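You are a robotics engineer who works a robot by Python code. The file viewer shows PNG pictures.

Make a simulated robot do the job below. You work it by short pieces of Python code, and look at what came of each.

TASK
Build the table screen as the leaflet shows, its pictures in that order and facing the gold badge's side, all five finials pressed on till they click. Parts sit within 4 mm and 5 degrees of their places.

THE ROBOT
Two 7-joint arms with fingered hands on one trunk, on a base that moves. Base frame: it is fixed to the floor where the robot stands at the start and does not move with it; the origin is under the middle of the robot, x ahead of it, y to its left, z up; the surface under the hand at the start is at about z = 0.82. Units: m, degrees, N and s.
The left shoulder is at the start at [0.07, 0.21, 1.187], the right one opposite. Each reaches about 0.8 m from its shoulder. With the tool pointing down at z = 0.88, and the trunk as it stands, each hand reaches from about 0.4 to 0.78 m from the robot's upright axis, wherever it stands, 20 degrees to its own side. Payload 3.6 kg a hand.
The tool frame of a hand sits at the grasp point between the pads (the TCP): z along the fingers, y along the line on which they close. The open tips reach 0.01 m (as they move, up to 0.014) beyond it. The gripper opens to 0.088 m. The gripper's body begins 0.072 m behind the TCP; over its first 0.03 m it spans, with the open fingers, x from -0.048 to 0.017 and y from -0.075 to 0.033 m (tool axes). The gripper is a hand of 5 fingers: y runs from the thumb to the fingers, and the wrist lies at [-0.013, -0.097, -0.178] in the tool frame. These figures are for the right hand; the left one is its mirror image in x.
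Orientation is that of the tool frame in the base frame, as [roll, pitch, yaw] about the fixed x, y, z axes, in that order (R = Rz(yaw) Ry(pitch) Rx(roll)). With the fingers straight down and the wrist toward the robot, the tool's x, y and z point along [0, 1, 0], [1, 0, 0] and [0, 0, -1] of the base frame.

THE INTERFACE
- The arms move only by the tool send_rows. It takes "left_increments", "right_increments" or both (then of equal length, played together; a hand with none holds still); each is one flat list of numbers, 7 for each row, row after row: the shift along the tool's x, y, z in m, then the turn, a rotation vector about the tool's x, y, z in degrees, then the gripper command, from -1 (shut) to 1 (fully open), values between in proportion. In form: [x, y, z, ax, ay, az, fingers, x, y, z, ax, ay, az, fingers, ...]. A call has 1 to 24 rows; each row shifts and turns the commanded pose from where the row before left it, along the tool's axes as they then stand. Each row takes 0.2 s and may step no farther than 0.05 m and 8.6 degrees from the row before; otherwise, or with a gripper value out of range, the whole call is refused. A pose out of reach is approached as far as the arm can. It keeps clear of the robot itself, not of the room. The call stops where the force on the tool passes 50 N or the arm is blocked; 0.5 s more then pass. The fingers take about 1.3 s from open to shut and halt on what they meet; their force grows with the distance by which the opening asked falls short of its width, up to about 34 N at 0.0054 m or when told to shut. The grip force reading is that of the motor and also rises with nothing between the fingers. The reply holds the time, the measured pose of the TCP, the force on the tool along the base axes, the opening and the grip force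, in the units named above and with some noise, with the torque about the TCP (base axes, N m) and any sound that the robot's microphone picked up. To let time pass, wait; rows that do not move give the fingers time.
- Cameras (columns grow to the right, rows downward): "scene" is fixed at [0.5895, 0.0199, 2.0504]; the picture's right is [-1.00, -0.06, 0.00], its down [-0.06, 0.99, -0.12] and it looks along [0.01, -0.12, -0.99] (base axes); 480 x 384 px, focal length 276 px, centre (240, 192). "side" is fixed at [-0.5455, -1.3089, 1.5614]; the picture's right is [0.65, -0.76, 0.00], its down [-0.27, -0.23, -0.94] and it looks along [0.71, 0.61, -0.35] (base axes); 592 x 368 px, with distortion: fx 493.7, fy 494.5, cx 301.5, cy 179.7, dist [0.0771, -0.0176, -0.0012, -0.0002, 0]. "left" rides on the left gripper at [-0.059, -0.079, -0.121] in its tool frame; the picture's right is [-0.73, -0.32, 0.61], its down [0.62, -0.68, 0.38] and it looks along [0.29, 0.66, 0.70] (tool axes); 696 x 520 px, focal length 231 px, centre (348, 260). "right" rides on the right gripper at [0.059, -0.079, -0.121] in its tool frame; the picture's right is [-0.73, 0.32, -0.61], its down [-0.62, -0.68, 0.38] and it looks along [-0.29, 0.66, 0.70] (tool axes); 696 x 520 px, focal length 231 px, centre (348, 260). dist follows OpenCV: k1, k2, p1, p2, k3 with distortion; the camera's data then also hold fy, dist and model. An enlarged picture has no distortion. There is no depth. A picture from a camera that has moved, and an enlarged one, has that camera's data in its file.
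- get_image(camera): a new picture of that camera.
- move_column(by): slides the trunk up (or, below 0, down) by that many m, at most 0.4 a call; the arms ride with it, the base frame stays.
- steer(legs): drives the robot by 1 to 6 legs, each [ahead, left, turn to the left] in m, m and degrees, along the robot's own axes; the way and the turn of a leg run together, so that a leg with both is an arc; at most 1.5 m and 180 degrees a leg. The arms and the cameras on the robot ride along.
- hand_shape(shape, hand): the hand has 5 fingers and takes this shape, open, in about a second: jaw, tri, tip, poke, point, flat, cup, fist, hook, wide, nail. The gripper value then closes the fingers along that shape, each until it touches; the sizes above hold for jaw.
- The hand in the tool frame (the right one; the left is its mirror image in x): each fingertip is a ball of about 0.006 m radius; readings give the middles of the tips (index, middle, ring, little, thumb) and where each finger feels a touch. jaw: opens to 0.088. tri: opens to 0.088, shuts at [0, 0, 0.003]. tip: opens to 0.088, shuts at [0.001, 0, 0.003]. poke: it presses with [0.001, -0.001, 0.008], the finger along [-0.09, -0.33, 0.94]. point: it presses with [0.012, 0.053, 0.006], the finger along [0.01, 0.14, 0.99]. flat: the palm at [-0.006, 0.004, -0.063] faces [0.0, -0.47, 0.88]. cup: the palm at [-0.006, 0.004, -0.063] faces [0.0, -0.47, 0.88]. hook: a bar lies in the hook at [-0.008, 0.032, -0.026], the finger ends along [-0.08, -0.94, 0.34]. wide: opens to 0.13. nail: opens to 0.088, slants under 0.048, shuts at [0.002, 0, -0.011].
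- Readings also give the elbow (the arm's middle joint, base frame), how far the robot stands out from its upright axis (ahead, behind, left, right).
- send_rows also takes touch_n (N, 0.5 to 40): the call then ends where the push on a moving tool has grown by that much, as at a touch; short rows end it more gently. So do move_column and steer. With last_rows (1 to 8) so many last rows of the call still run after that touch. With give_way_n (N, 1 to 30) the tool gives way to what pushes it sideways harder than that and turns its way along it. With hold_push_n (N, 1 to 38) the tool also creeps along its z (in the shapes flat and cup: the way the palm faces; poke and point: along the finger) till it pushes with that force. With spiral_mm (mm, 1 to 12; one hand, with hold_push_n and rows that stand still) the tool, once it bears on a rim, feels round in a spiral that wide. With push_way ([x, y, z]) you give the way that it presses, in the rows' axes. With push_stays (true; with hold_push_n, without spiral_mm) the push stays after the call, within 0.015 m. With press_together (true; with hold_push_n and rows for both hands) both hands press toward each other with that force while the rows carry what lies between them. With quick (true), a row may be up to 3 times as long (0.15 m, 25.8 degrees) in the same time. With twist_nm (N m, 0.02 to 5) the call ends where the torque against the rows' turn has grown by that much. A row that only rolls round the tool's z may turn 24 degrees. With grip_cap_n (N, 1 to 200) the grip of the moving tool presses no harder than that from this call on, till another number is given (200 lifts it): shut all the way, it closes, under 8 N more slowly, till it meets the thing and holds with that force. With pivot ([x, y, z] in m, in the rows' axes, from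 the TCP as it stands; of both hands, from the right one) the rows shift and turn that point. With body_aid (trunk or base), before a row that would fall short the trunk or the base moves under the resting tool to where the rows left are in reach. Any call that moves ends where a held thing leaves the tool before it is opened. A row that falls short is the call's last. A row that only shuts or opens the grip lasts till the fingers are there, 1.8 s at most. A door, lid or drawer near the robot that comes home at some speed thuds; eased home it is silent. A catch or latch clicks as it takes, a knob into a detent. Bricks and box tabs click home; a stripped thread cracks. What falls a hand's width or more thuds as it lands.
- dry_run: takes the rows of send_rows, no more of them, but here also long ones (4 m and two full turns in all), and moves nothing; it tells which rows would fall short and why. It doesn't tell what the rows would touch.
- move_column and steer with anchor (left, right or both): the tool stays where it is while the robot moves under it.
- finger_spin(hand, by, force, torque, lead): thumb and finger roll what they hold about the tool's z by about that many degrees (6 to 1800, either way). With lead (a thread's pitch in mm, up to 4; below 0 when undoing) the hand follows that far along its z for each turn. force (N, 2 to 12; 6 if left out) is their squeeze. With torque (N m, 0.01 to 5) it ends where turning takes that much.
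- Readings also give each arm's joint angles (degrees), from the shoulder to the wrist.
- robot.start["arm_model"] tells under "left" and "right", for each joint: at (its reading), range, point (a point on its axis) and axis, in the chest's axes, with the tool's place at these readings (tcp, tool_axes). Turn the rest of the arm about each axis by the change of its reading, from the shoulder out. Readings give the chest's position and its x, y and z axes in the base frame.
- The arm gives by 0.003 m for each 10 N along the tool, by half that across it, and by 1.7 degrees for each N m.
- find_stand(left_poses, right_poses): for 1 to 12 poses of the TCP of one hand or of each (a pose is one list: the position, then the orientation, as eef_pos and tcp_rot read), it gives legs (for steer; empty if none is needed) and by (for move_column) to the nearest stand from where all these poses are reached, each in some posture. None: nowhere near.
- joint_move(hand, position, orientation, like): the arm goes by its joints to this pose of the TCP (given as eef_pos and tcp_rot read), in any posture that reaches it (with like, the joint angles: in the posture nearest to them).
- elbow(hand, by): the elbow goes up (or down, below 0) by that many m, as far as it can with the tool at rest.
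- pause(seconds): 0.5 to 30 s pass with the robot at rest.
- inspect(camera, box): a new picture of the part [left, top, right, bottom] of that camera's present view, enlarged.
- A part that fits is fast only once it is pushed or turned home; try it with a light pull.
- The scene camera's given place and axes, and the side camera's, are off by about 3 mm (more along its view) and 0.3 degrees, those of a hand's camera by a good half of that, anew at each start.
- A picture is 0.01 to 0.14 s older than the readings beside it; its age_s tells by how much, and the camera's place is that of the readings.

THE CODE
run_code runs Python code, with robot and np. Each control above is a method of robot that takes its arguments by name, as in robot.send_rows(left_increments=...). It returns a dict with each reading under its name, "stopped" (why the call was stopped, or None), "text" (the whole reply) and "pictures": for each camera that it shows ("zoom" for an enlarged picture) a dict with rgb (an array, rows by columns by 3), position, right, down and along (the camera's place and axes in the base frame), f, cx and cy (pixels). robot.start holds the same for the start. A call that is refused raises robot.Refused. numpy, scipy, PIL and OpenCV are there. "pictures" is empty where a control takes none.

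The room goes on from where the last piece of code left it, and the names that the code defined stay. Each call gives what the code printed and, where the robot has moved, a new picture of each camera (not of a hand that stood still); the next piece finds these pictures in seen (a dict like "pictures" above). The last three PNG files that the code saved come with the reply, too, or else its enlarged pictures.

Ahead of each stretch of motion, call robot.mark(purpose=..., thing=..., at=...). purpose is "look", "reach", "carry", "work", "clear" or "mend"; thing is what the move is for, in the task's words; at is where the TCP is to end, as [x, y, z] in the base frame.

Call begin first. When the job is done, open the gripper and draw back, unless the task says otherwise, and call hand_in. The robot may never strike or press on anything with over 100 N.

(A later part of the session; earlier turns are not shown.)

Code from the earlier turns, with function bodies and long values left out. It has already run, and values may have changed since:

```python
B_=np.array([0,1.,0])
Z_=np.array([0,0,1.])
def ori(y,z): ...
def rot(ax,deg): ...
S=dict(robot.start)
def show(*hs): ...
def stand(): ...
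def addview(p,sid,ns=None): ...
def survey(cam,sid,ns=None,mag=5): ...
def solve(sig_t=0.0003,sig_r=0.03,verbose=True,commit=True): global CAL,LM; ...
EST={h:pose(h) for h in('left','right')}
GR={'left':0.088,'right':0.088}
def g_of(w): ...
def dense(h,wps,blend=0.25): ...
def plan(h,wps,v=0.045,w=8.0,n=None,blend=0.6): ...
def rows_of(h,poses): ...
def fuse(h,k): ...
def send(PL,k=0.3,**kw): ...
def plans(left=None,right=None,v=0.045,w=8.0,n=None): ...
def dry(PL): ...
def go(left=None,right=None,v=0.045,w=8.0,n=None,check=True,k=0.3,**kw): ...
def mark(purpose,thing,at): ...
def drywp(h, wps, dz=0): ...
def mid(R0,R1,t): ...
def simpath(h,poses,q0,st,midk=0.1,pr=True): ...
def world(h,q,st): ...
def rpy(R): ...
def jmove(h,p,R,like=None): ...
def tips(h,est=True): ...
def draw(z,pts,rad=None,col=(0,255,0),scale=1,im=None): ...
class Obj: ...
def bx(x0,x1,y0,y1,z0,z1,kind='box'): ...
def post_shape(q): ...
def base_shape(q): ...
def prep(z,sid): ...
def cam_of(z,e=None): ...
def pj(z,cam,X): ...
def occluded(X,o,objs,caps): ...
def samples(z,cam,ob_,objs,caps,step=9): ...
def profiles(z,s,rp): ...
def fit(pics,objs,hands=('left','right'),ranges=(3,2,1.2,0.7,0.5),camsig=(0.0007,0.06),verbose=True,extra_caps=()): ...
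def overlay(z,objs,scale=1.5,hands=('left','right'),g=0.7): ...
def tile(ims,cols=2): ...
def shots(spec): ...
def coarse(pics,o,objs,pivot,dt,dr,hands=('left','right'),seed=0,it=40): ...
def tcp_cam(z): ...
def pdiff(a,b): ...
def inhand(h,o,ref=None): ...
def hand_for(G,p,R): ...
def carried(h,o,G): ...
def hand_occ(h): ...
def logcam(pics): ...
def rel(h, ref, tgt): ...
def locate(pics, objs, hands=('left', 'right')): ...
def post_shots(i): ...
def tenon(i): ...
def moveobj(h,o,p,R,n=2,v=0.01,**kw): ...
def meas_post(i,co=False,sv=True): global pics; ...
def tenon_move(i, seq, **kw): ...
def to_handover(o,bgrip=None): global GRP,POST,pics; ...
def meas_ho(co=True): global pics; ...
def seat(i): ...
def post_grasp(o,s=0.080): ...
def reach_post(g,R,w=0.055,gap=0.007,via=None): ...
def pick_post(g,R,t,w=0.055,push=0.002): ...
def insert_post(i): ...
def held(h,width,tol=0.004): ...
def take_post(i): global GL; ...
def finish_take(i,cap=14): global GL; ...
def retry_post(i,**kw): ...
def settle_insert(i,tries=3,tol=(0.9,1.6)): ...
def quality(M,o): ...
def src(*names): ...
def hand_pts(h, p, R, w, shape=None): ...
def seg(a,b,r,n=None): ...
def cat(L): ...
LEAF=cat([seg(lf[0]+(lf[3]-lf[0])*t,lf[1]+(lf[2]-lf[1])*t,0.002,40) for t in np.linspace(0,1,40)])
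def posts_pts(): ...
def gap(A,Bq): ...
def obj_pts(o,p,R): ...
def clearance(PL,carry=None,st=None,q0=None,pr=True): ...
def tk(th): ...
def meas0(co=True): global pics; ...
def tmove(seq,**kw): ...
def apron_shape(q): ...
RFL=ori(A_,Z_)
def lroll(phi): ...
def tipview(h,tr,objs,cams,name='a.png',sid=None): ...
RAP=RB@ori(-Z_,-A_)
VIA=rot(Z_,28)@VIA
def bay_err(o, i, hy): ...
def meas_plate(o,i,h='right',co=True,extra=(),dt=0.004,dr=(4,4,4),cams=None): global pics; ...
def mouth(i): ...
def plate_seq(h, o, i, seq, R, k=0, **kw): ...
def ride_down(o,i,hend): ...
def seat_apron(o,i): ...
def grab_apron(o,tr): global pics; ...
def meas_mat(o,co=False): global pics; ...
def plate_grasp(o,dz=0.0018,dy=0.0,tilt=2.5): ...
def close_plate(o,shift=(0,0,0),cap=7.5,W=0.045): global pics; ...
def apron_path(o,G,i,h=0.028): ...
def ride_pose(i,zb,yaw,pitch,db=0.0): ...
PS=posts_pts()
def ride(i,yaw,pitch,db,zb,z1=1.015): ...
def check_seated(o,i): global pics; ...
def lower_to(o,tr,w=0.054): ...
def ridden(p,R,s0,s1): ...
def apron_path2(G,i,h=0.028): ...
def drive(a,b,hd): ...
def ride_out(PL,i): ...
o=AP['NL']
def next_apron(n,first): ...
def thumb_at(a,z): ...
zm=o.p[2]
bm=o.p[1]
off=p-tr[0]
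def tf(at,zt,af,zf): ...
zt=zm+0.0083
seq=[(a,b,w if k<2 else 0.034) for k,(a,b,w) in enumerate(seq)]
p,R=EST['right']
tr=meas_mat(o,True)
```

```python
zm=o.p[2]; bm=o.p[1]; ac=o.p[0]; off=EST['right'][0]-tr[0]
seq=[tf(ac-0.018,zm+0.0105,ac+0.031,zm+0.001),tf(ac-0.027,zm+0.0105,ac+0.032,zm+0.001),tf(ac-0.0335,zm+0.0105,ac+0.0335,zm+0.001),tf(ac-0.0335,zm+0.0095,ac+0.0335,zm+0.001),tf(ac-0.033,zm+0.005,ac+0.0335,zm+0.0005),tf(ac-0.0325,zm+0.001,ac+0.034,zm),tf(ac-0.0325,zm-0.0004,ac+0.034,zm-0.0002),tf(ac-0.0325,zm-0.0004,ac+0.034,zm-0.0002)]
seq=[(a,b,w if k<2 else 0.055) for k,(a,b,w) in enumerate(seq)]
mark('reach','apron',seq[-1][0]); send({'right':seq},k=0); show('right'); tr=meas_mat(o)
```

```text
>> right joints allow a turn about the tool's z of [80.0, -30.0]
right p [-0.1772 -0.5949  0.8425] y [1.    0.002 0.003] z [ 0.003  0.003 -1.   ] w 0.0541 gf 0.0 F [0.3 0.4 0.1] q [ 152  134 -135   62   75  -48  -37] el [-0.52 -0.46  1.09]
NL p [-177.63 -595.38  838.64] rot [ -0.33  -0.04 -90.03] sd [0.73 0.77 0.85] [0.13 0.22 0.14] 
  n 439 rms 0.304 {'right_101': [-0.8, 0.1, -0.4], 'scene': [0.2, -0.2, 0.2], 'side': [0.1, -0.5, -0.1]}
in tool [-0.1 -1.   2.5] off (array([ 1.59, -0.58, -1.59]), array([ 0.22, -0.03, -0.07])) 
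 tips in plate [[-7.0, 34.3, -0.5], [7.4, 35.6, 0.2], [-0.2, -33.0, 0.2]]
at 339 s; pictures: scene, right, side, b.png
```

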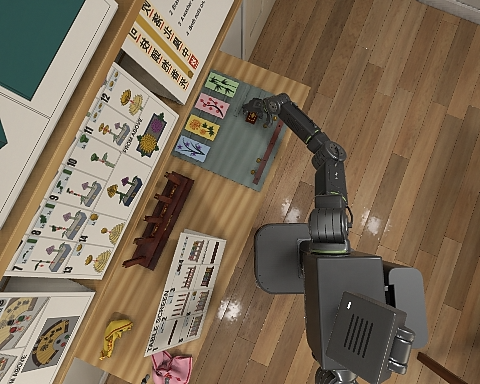

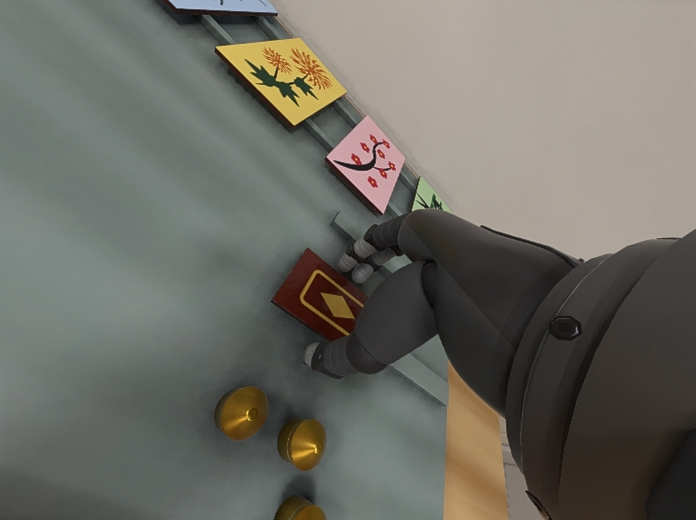

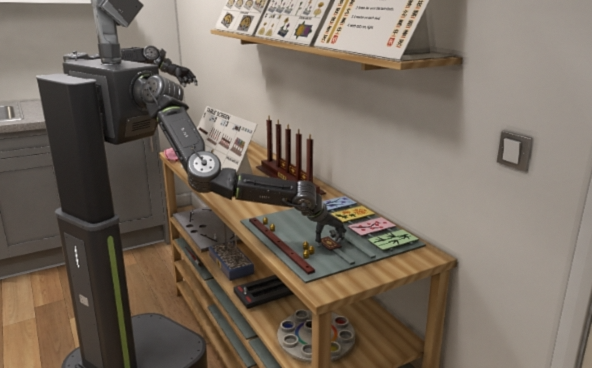

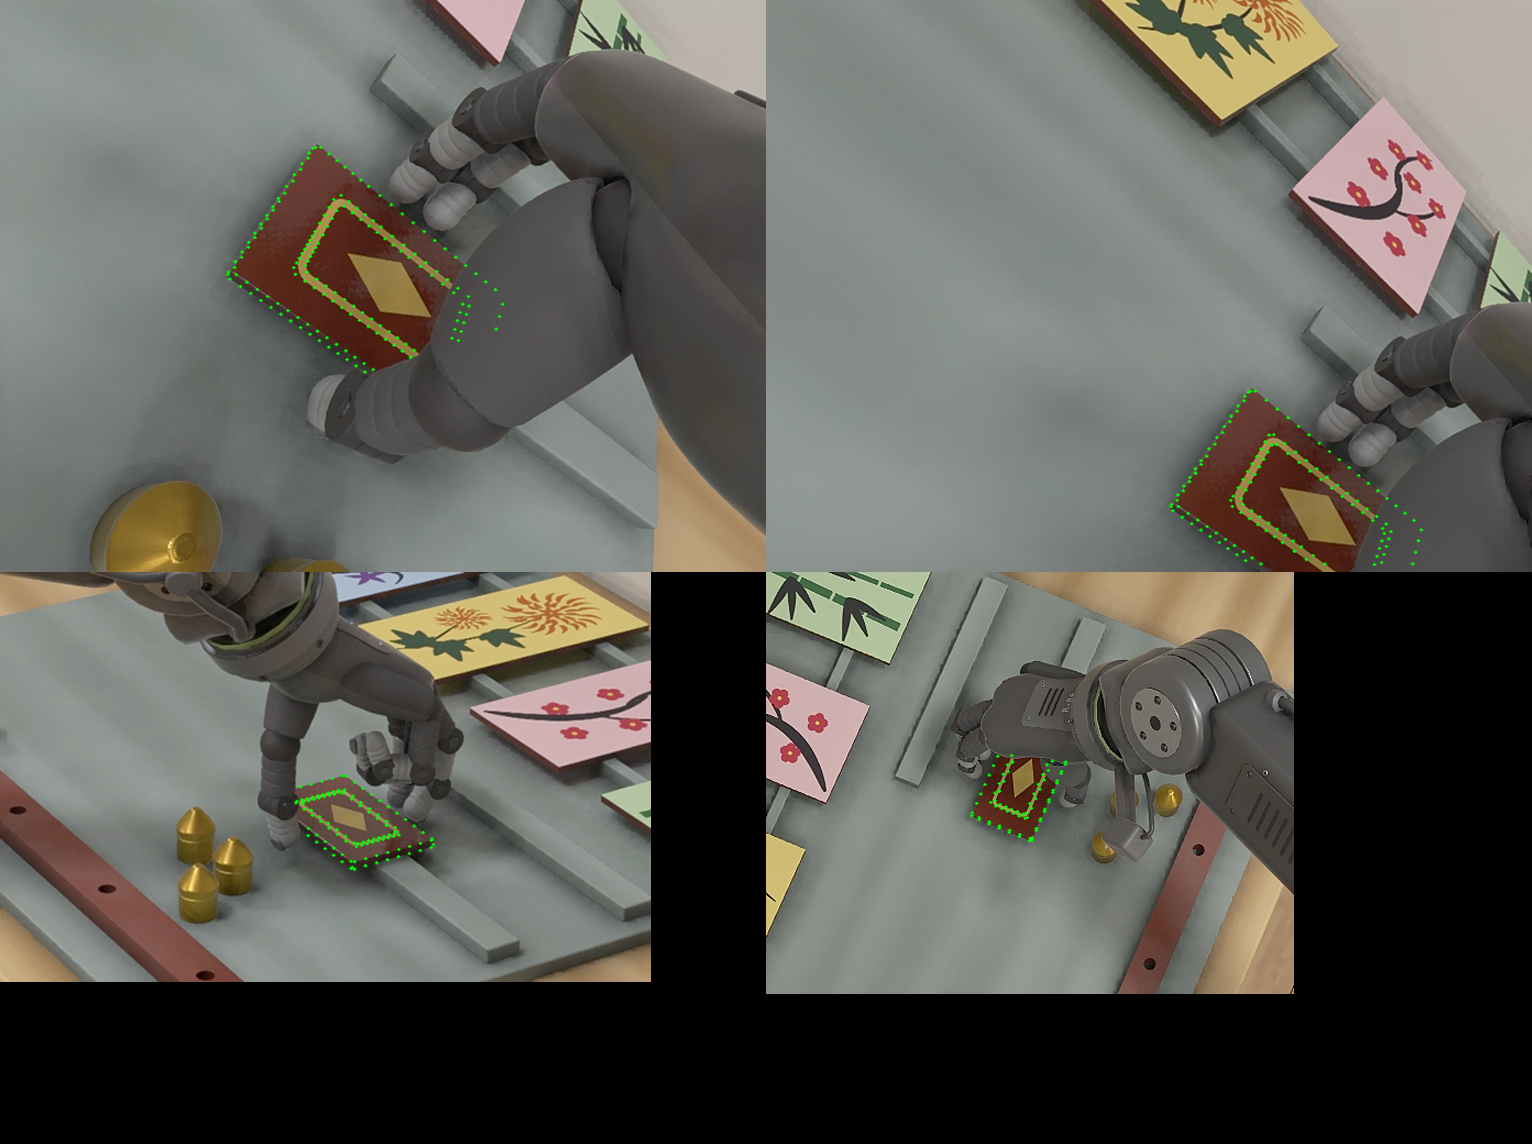

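```python
p,R=EST['right']; R1=R@rot([1,0,0],-1.0); p1=p+[0,0,-0.0006]
send({'right':[(p1,R1,0.055),(p1,R1,0.055)]},k=0)
ok,Gt=close_plate(o,(0,0,0),cap=5)
```

```text
>> right joints allow a turn about the tool's z of [90.0, -30.0]
  >> left_mean force [-0.02, -0.14, -0.01]
  >> right_mean force [-0.21, 0.05, -0.04]
  >> right_touch [[0.007, 0.0226, 0.0031], [-0.0067, 0.0215, 0.0031], None, None, [-0.0002, -0.0239, 0.0025]]
  >> right joints allow a turn about the tool's z of [90.0, -30.0]
right p [-0.1781 -0.595   0.8411] y [1.    0.002 0.023] z [ 0.023 -0.002 -1.   ] w 0.0413 gf 4.9 F [ 0.2 -0.3 -0.3] q [ 152  134 -134   62   75  -47  -38] el [-0.52 -0.45  1.09]
NL p [-177.75 -594.67  838.99] rot [  0.21  -0.25 -90.29] sd [0.73 0.77 0.85] [0.14 0.25 0.14] 
  n 385 rms 0.305 {'right_102': [-0.1, 0.3, 0.1], 'scene': [0.3, 0.1, 0.0], 'side': [0.1, -0.1, 0.1]}
ok True [ 0.3 -0.7  1.9] [[-1.0, -0.003, 0.001], [-0.003, 1.0, 0.018], [-0.001, 0.018, -1.0]] [[0.0068, 0.0271, 0.0035], [-0.0072, 0.027, 0.0029], [-0.0212, -0.0062, -0.0491], [-0.0296, -0.0073, -0.0553], [0.0001, -0.0265, 0.0024]]
at 341 s; pictures: scene, right, side, a.png
```

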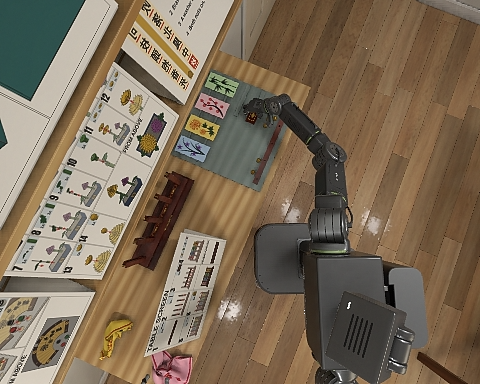

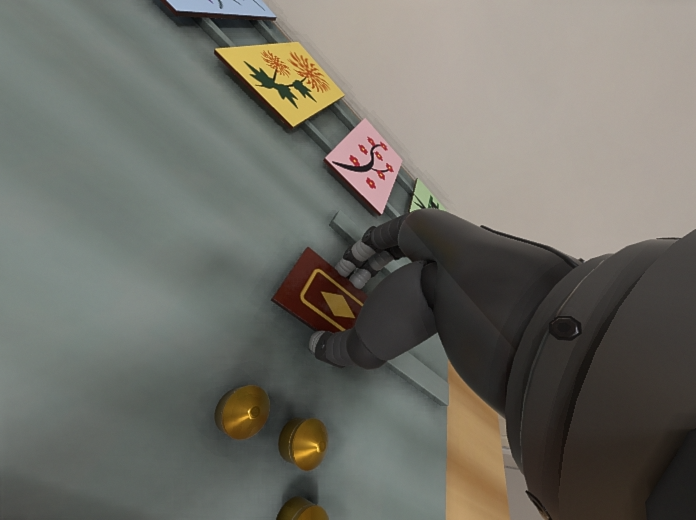

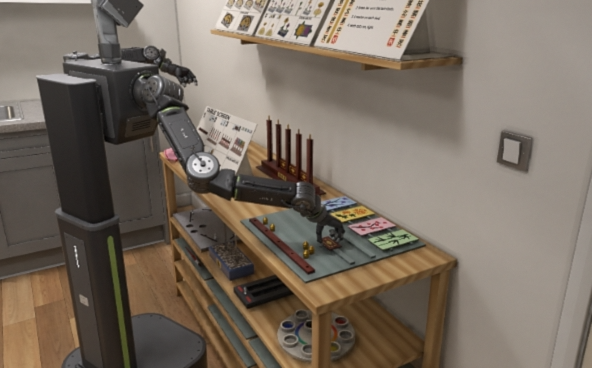

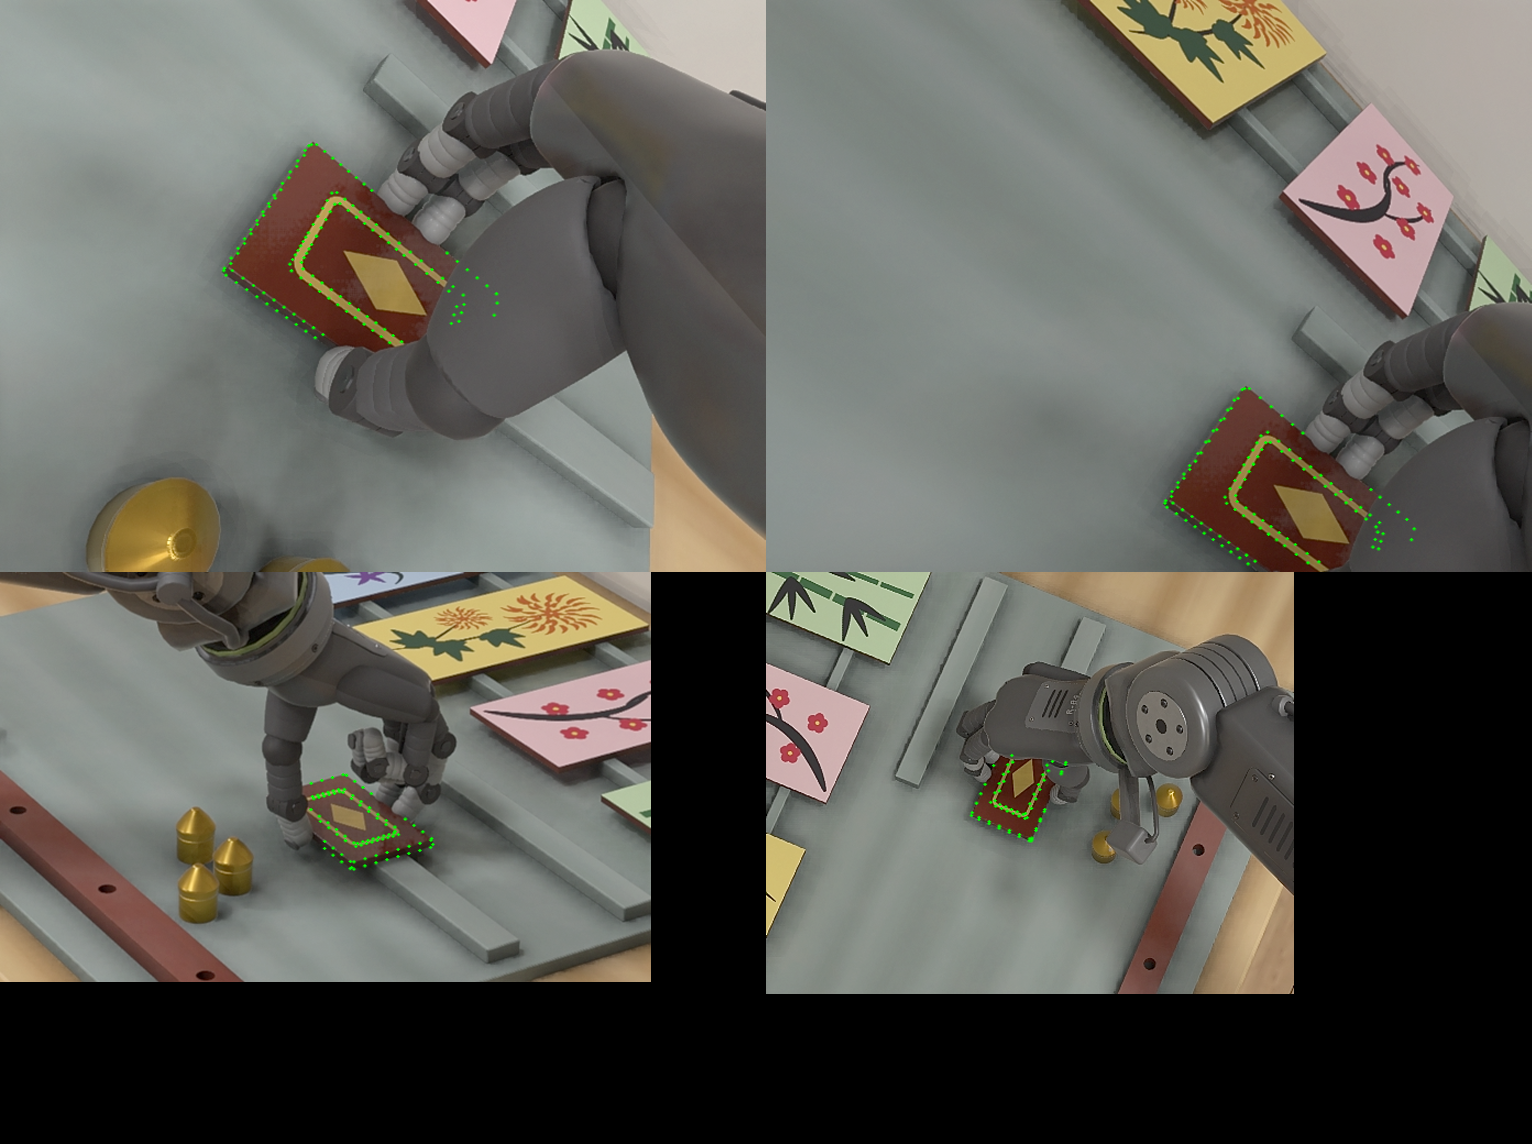

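```python
p0,R0=EST['right']; GR['right']=0.0
wr=[(p0+[0,0,0.035],R0),(p0+[0.005,0.04,0.09],mid(R0,VIA,0.2)),([-0.11,-0.33,1.02],VIA)]+apron_path2(Gt,3)
PL=plans(right=wr); res,_=clearance(PL,('right',o,Gt)); print(dry(PL)); _=simpath('right',PL['right'][::3],S['right_joint angles'],stand())
```

```text
n 30 {'Ljm': (25, 29), 'Rjm': (7, 25), 'Rleaf': (42, 25), 'Rpost': (23, 29), 'Rtable': (23, 0), 'o-post': (7, 29), 'o-table': (31, 0)} {'right': [93, 13, -111, 70, 45, -71, -82]}
every row is in reach
[-0.178 -0.594  0.863] [ 147  130 -136   65   79  -46  -34] e0.000 el [-0.53 -0.47  1.11] wr [-0.28 -0.61  1.04]
[-0.173 -0.555  0.929] [ 123  125 -129   86   80  -38  -33] e0.000 el [-0.56 -0.5   1.17] wr [-0.28 -0.56  1.1 ]
[-0.157 -0.495  0.955] [ 102  118 -124  100   70  -26  -29] e0.000 el [-0.54 -0.52  1.23] wr [-0.27 -0.49  1.12]
[-0.14  -0.435  0.979] [  87  112 -114  110   52  -23  -24] e0.000 el [-0.52 -0.52  1.27] wr [-0.27 -0.43  1.14]
[-0.122 -0.374  1.003] [  75  107 -102  117   42  -27  -30] e0.000 el [-0.49 -0.51  1.28] wr [-0.26 -0.38  1.15]
[-0.103 -0.306  1.034] [ 67 100 -89 122  42 -35 -47] e0.000 el [-0.45 -0.5   1.28] wr [-0.25 -0.32  1.18]
[-0.077 -0.215  1.086] [ 66  88 -76 124  46 -51 -69] e0.000 el [-0.39 -0.47  1.26] wr [-0.23 -0.24  1.22]
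[-0.055 -0.134  1.123] [ 72  74 -75 121  43 -64 -88] e0.000 el [-0.34 -0.43  1.24] wr [-0.22 -0.16  1.24]
[-0.036 -0.04   1.144] [ 84  56 -87 113  38 -73 -96] e0.000 el [-0.28 -0.35  1.25] wr [-0.21 -0.06  1.25]
[-0.021  0.092  1.137] [  97   25 -106   88   44  -76  -84] e0.000 el [-0.25 -0.19  1.3 ] wr [-0.2   0.09  1.24]
at 341 s; pictures: scene, side
```

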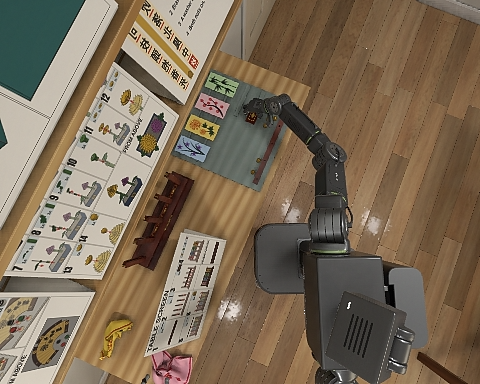

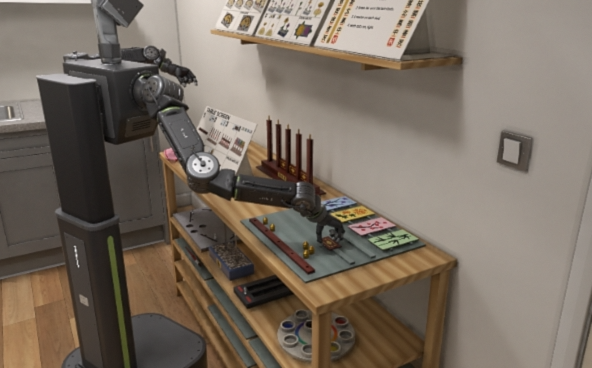

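```python
mark('carry','apron',wr[-1][0]); r=go(right=wr); show('right'); assert not r['stopped']
carried('right',o,Gt); meas_plate(o,3,dt=0.005)
e,t=bay_err(o,3,o.par[1])
if abs(e[:,:2]).max()<5:
    mark('work','apron',EST['right'][0]-[0,0,0.04])
    plate_seq('right',o,3,[23,14,7,2.8,2.8],RAP); meas_plate(o,3,dt=0.002,dr=(2,2,2))
```

```text
>> right_touch [[0.0072, 0.0224, 0.0042], [-0.0074, 0.0219, 0.0026], None, None, [-0.0001, -0.0233, 0.0022]]
  >> right joints allow a turn about the tool's z of [60.0, -50.0]
  >> right_touch [[0.0075, 0.022, 0.0048], [-0.0077, 0.0224, 0.0038], None, None, [0.0003, -0.0232, 0.0026]]
  >> right joints allow a turn about the tool's z of [220.0, -50.0]
right p [-0.0033  0.1317  1.0963] y [-0.019 -0.002 -1.   ] z [ 1.     0.003 -0.019] w 0.0404 gf 5.5 F [-0.7  0.5  0.1] q [  98   13 -117   74   49  -70  -78] el [-0.25 -0.13  1.3 ]
(array([ 0.0013,  0.0025,  0.0009,  0.3043, -1.9745,  0.2461]), np.float64(-2711.9))
NL p [  -0.27  134.27 1097.65] rot [-69.59 -70.89  68.87] sd [0.08 0.07 0.09] [0.13 0.16 0.13] 
  n 2925 rms 0.36 {'left_103': [-0.6, 0.2, 0.3], 'right_103': [0.6, 1.7, -0.2], 'scene': [-0.1, -0.1, -0.1], 'side': [-0.2, -0.3, -0.2]}
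bay [[ 2.11  2.66 28.48]
 [ 1.46  2.57 29.28]] -1.29 [[0.0075, 0.022, 0.0048], [-0.0077, 0.0224, 0.0038], None, None, [0.0003, -0.0232, 0.0026]]
  >> right_touch [[0.0071, 0.0221, 0.0042], [-0.0065, 0.0221, 0.0045], None, None, [0.0005, -0.0231, 0.0014]]
  >> right joints allow a turn about the tool's z of [210.0, -50.0]
(array([ 0.0002, -0.0012,  0.0003, -0.2461, -0.6247, -0.3343]), np.float64(-2623.2))
NL p [  -1.34  130.63 1071.92] rot [-69.53 -69.21  69.17] sd [0.08 0.06 0.09] [0.13 0.16 0.13] 
  n 2705 rms 0.363 {'left_104': [-0.7, 0.1, 0.3], 'right_104': [1.2, 1.7, 1.3], 'scene': [-0.1, -0.2, -0.1], 'side': [-0.1, -0.3, -0.1]}
bay [[ 0.04 -1.19  3.08]
 [ 0.51 -1.27  3.21]] -0.16 [[0.0071, 0.0221, 0.0042], [-0.0065, 0.0221, 0.0045], None, None, [0.0005, -0.0231, 0.0014]]
at 350 s; pictures: scene, right, side, b.png
```

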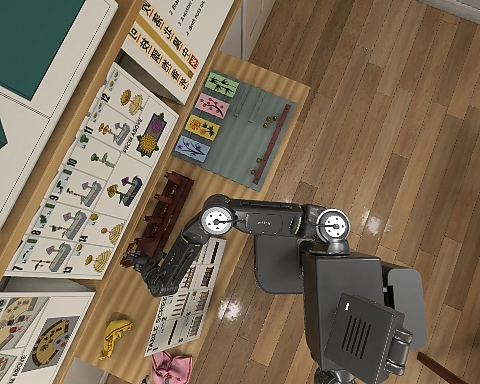

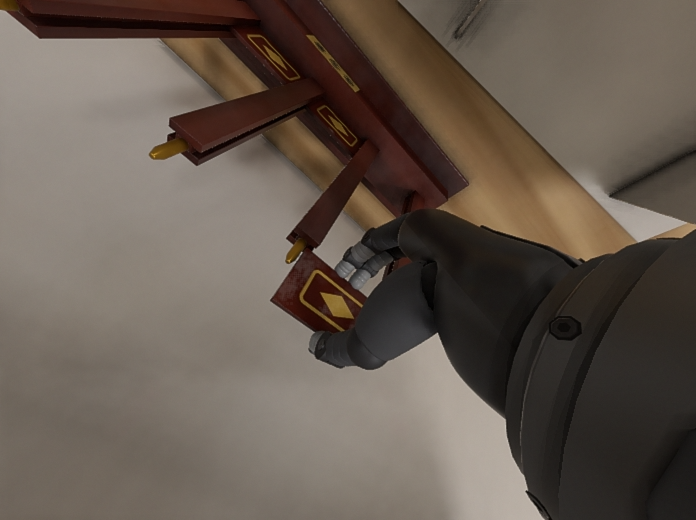

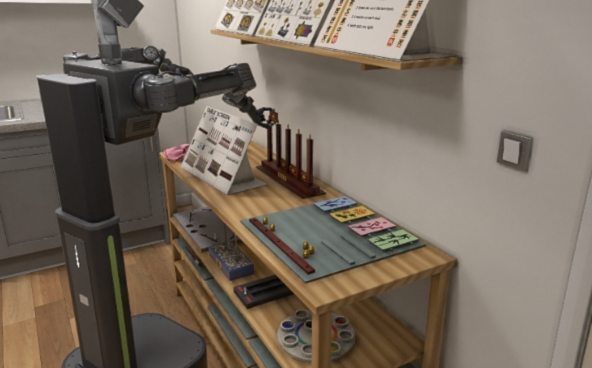

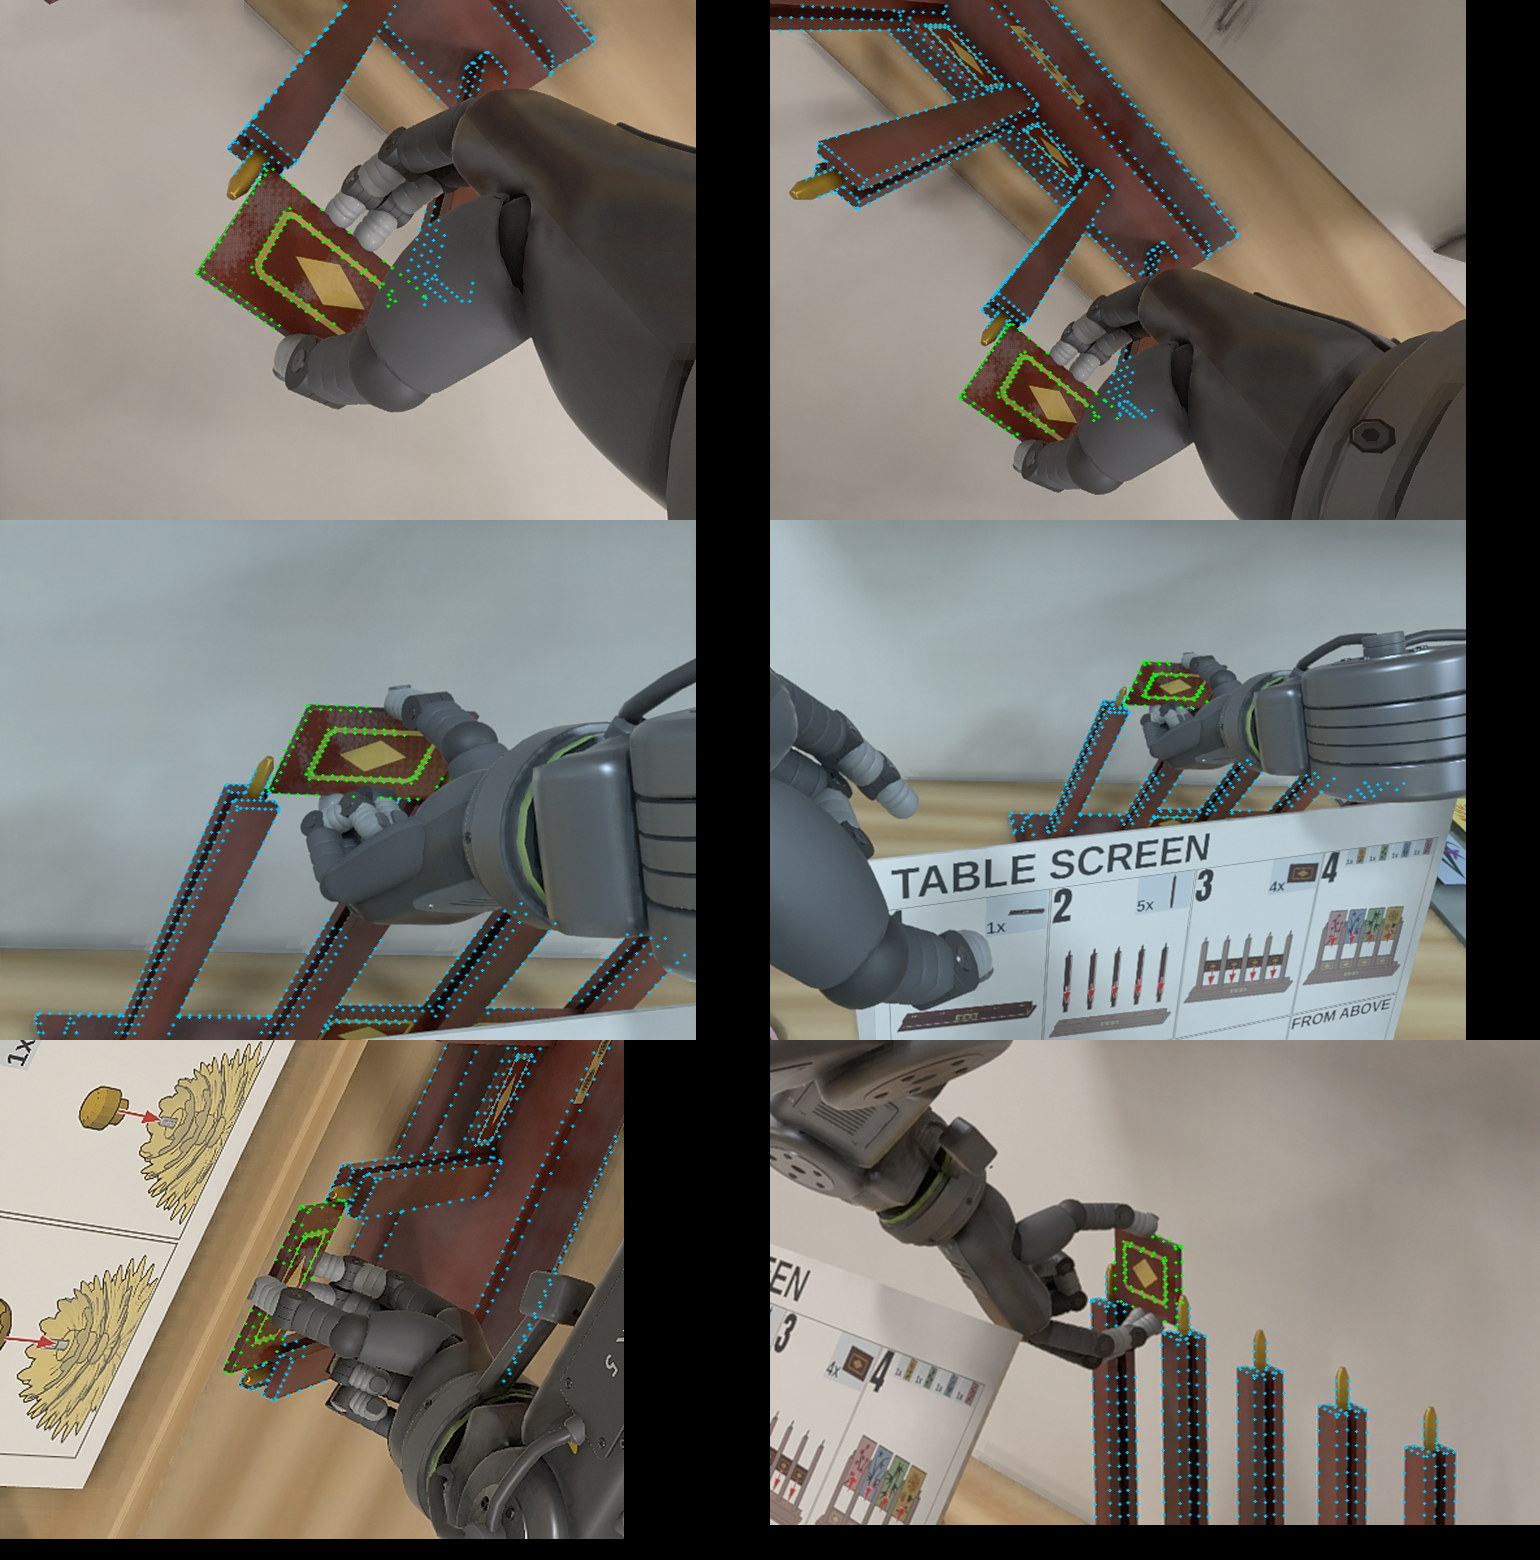

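```python
r=plate_seq('right',o,3,[2.2,1.4,0.6,-0.8,-3,-7,-11],RAP,touch_n=3); show('right'); meas_plate(o,3,dt=0.003,dr=(2,2,2))
e,t=bay_err(o,3,o.par[1]); assert e[:,2].max()<-7
PL,res=ride(3,15,28,0.0,0.945,z1=1.005)
print([(round(gap(hand_pts('right',*x),LEAF)*1000),round(gap(hand_pts('right',*x),PS)*1000)) for x in PL['right']])
```

```text
>> right_touch [[0.0076, 0.0228, 0.0029], [-0.0081, 0.0223, 0.0029], None, None, [0.0008, -0.0233, 0.0043]]
  >> right joints allow a turn about the tool's z of [200.0, -50.0]
right p [-0.0061  0.1295  1.056 ] y [-0.045 -0.01  -0.999] z [ 0.999 -0.006 -0.045] w 0.0404 gf 4.7 F [ 0.5  0.2 -0.5] q [  93   12 -118   71   48  -68  -77] el [-0.25 -0.12  1.28]
(array([ 0.0003, -0.0007, -0.0001,  0.3826,  1.9793, -0.8547]), np.float64(-2460.7))
NL p [  -1.18  131.01 1057.51] rot [-66.59 -66.5   70.07] sd [0.08 0.06 0.1 ] [0.15 0.17 0.14] 
  n 2575 rms 0.371 {'left_105': [-0.7, -0.1, 0.5], 'right_105': [1.9, 2.8, 0.2], 'scene': [-0.1, -0.1, 0.1], 'side': [-0.1, -0.1, -0.2]}
bay [[ -1.52  -0.54 -11.7 ]
 [ -0.43  -0.63 -10.75]] 3.48 [[0.0076, 0.0228, 0.0029], [-0.0081, 0.0223, 0.0029], None, None, [0.0008, -0.0233, 0.0043]]
n 12 {'Ljm': (25, 11), 'Rjm': (12, 0), 'Rleaf': (12, 0), 'Rpost': (15, 10)} {'right': [78, 10, -95, 44, 68, -59, -129]}
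every row is in reach
[(12, 16), (17, 16), (26, 16), (35, 16), (44, 16), (51, 16), (59, 16), (62, 15), (51, 15), (38, 15), (25, 15), (19, 15)]
at 352 s; pictures: scene, right, side, b.png
```

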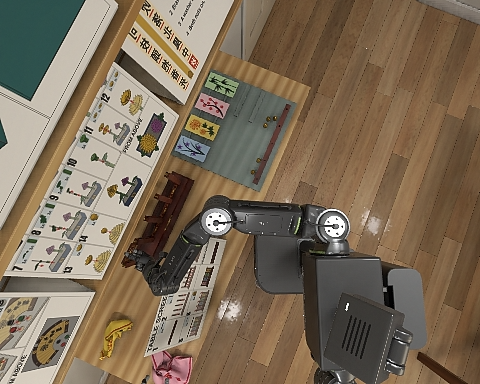

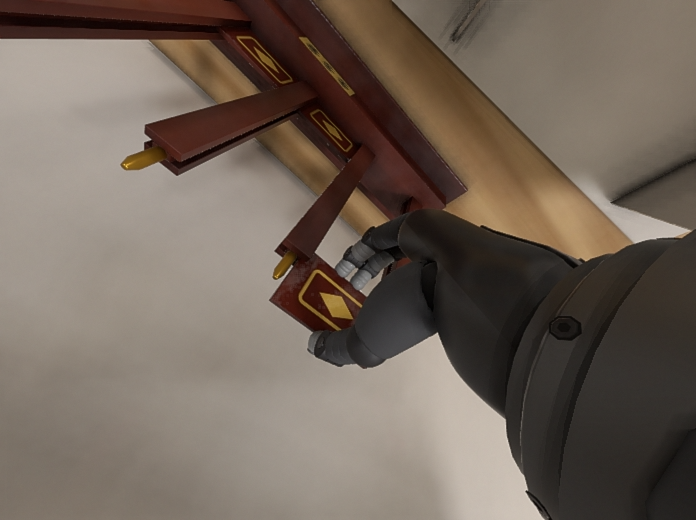

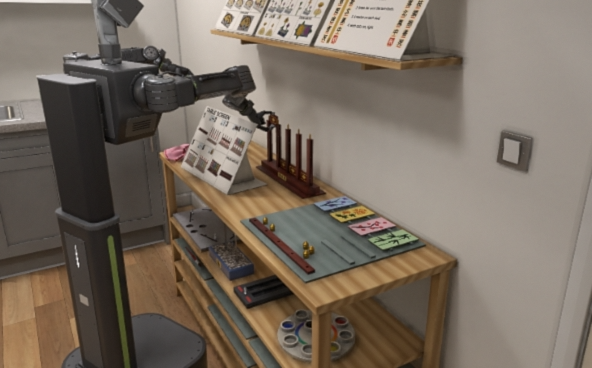

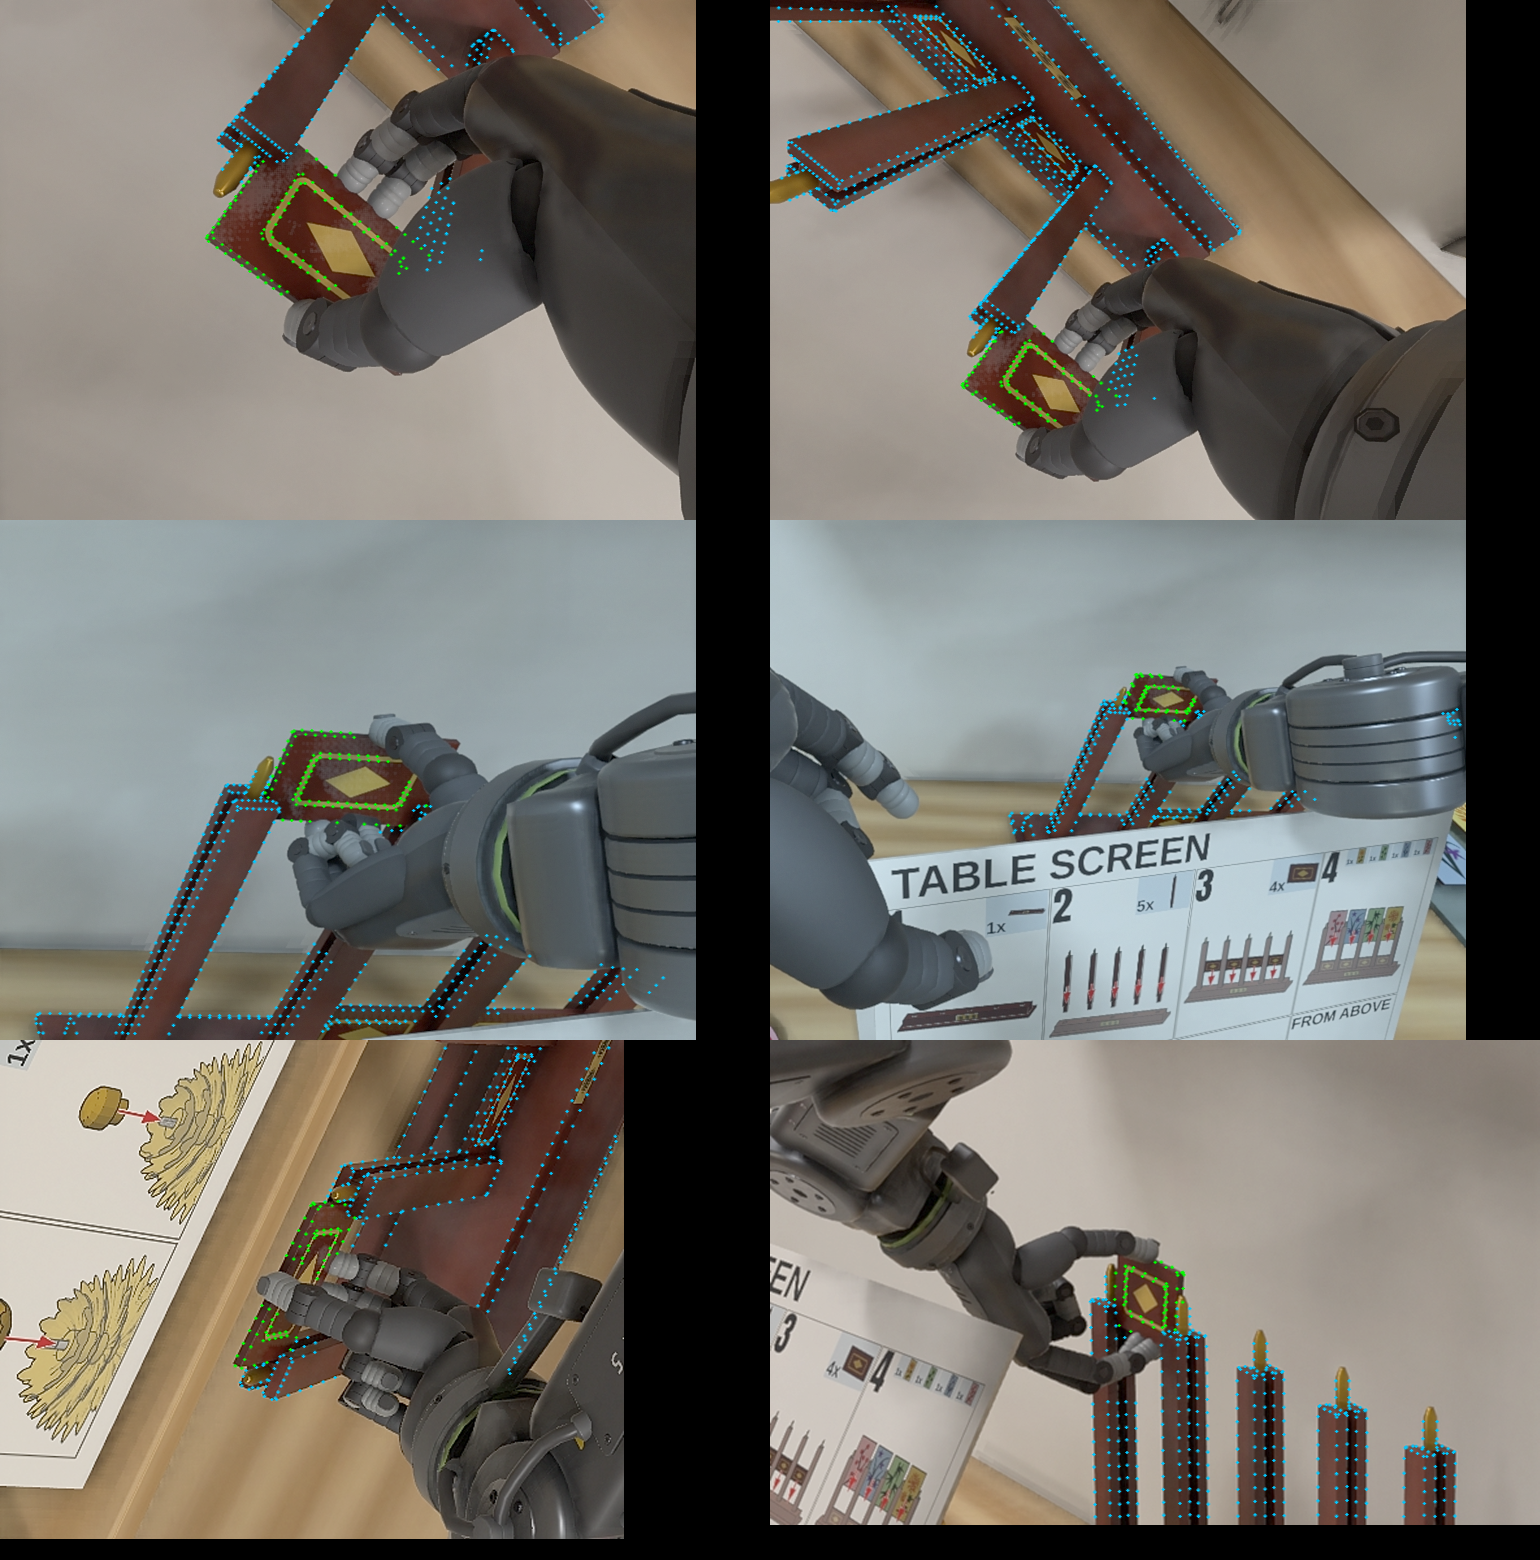

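```python
ride_out(PL,3); check_seated(o,3)
```

```text
>> right joints allow a turn about the tool's z of [170.0, -100.0]
right p [0.0111 0.1327 0.9698] y [-0.455 -0.123 -0.882] z [ 0.853  0.224 -0.471] w 0.0612 gf 0.1 F [-0.  -0.9  0. ] q [  83   11 -108   49   76  -56 -123] el [-0.26 -0.12  1.23]
n 2 {'Ljm': (31, 1), 'Rjm': (20, 1), 'Rleaf': (19, 0), 'Rpost': (17, 0)} {'right': [79, 11, -97, 46, 73, -61, -129]}
  >> right joints allow a turn about the tool's z of [160.0, -110.0]
no thud
NL p [ -1.97 131.91 879.3 ] rot [-70.04 -68.74  68.99] sd [0.07 0.12 0.16] [0.5  0.19 0.17] 
  n 2735 rms 0.35 {'left_106': [-0.7, -0.3, 0.5], 'right_106': [1.6, 1.2, 0.8], 'scene': [-0.2, -0.2, 0.2], 'side': [-0.0, -0.1, -0.1]}
[-0.2314  0.0845 22.5189]
at 357 s; pictures: scene, right, side, c.png, a.png
```

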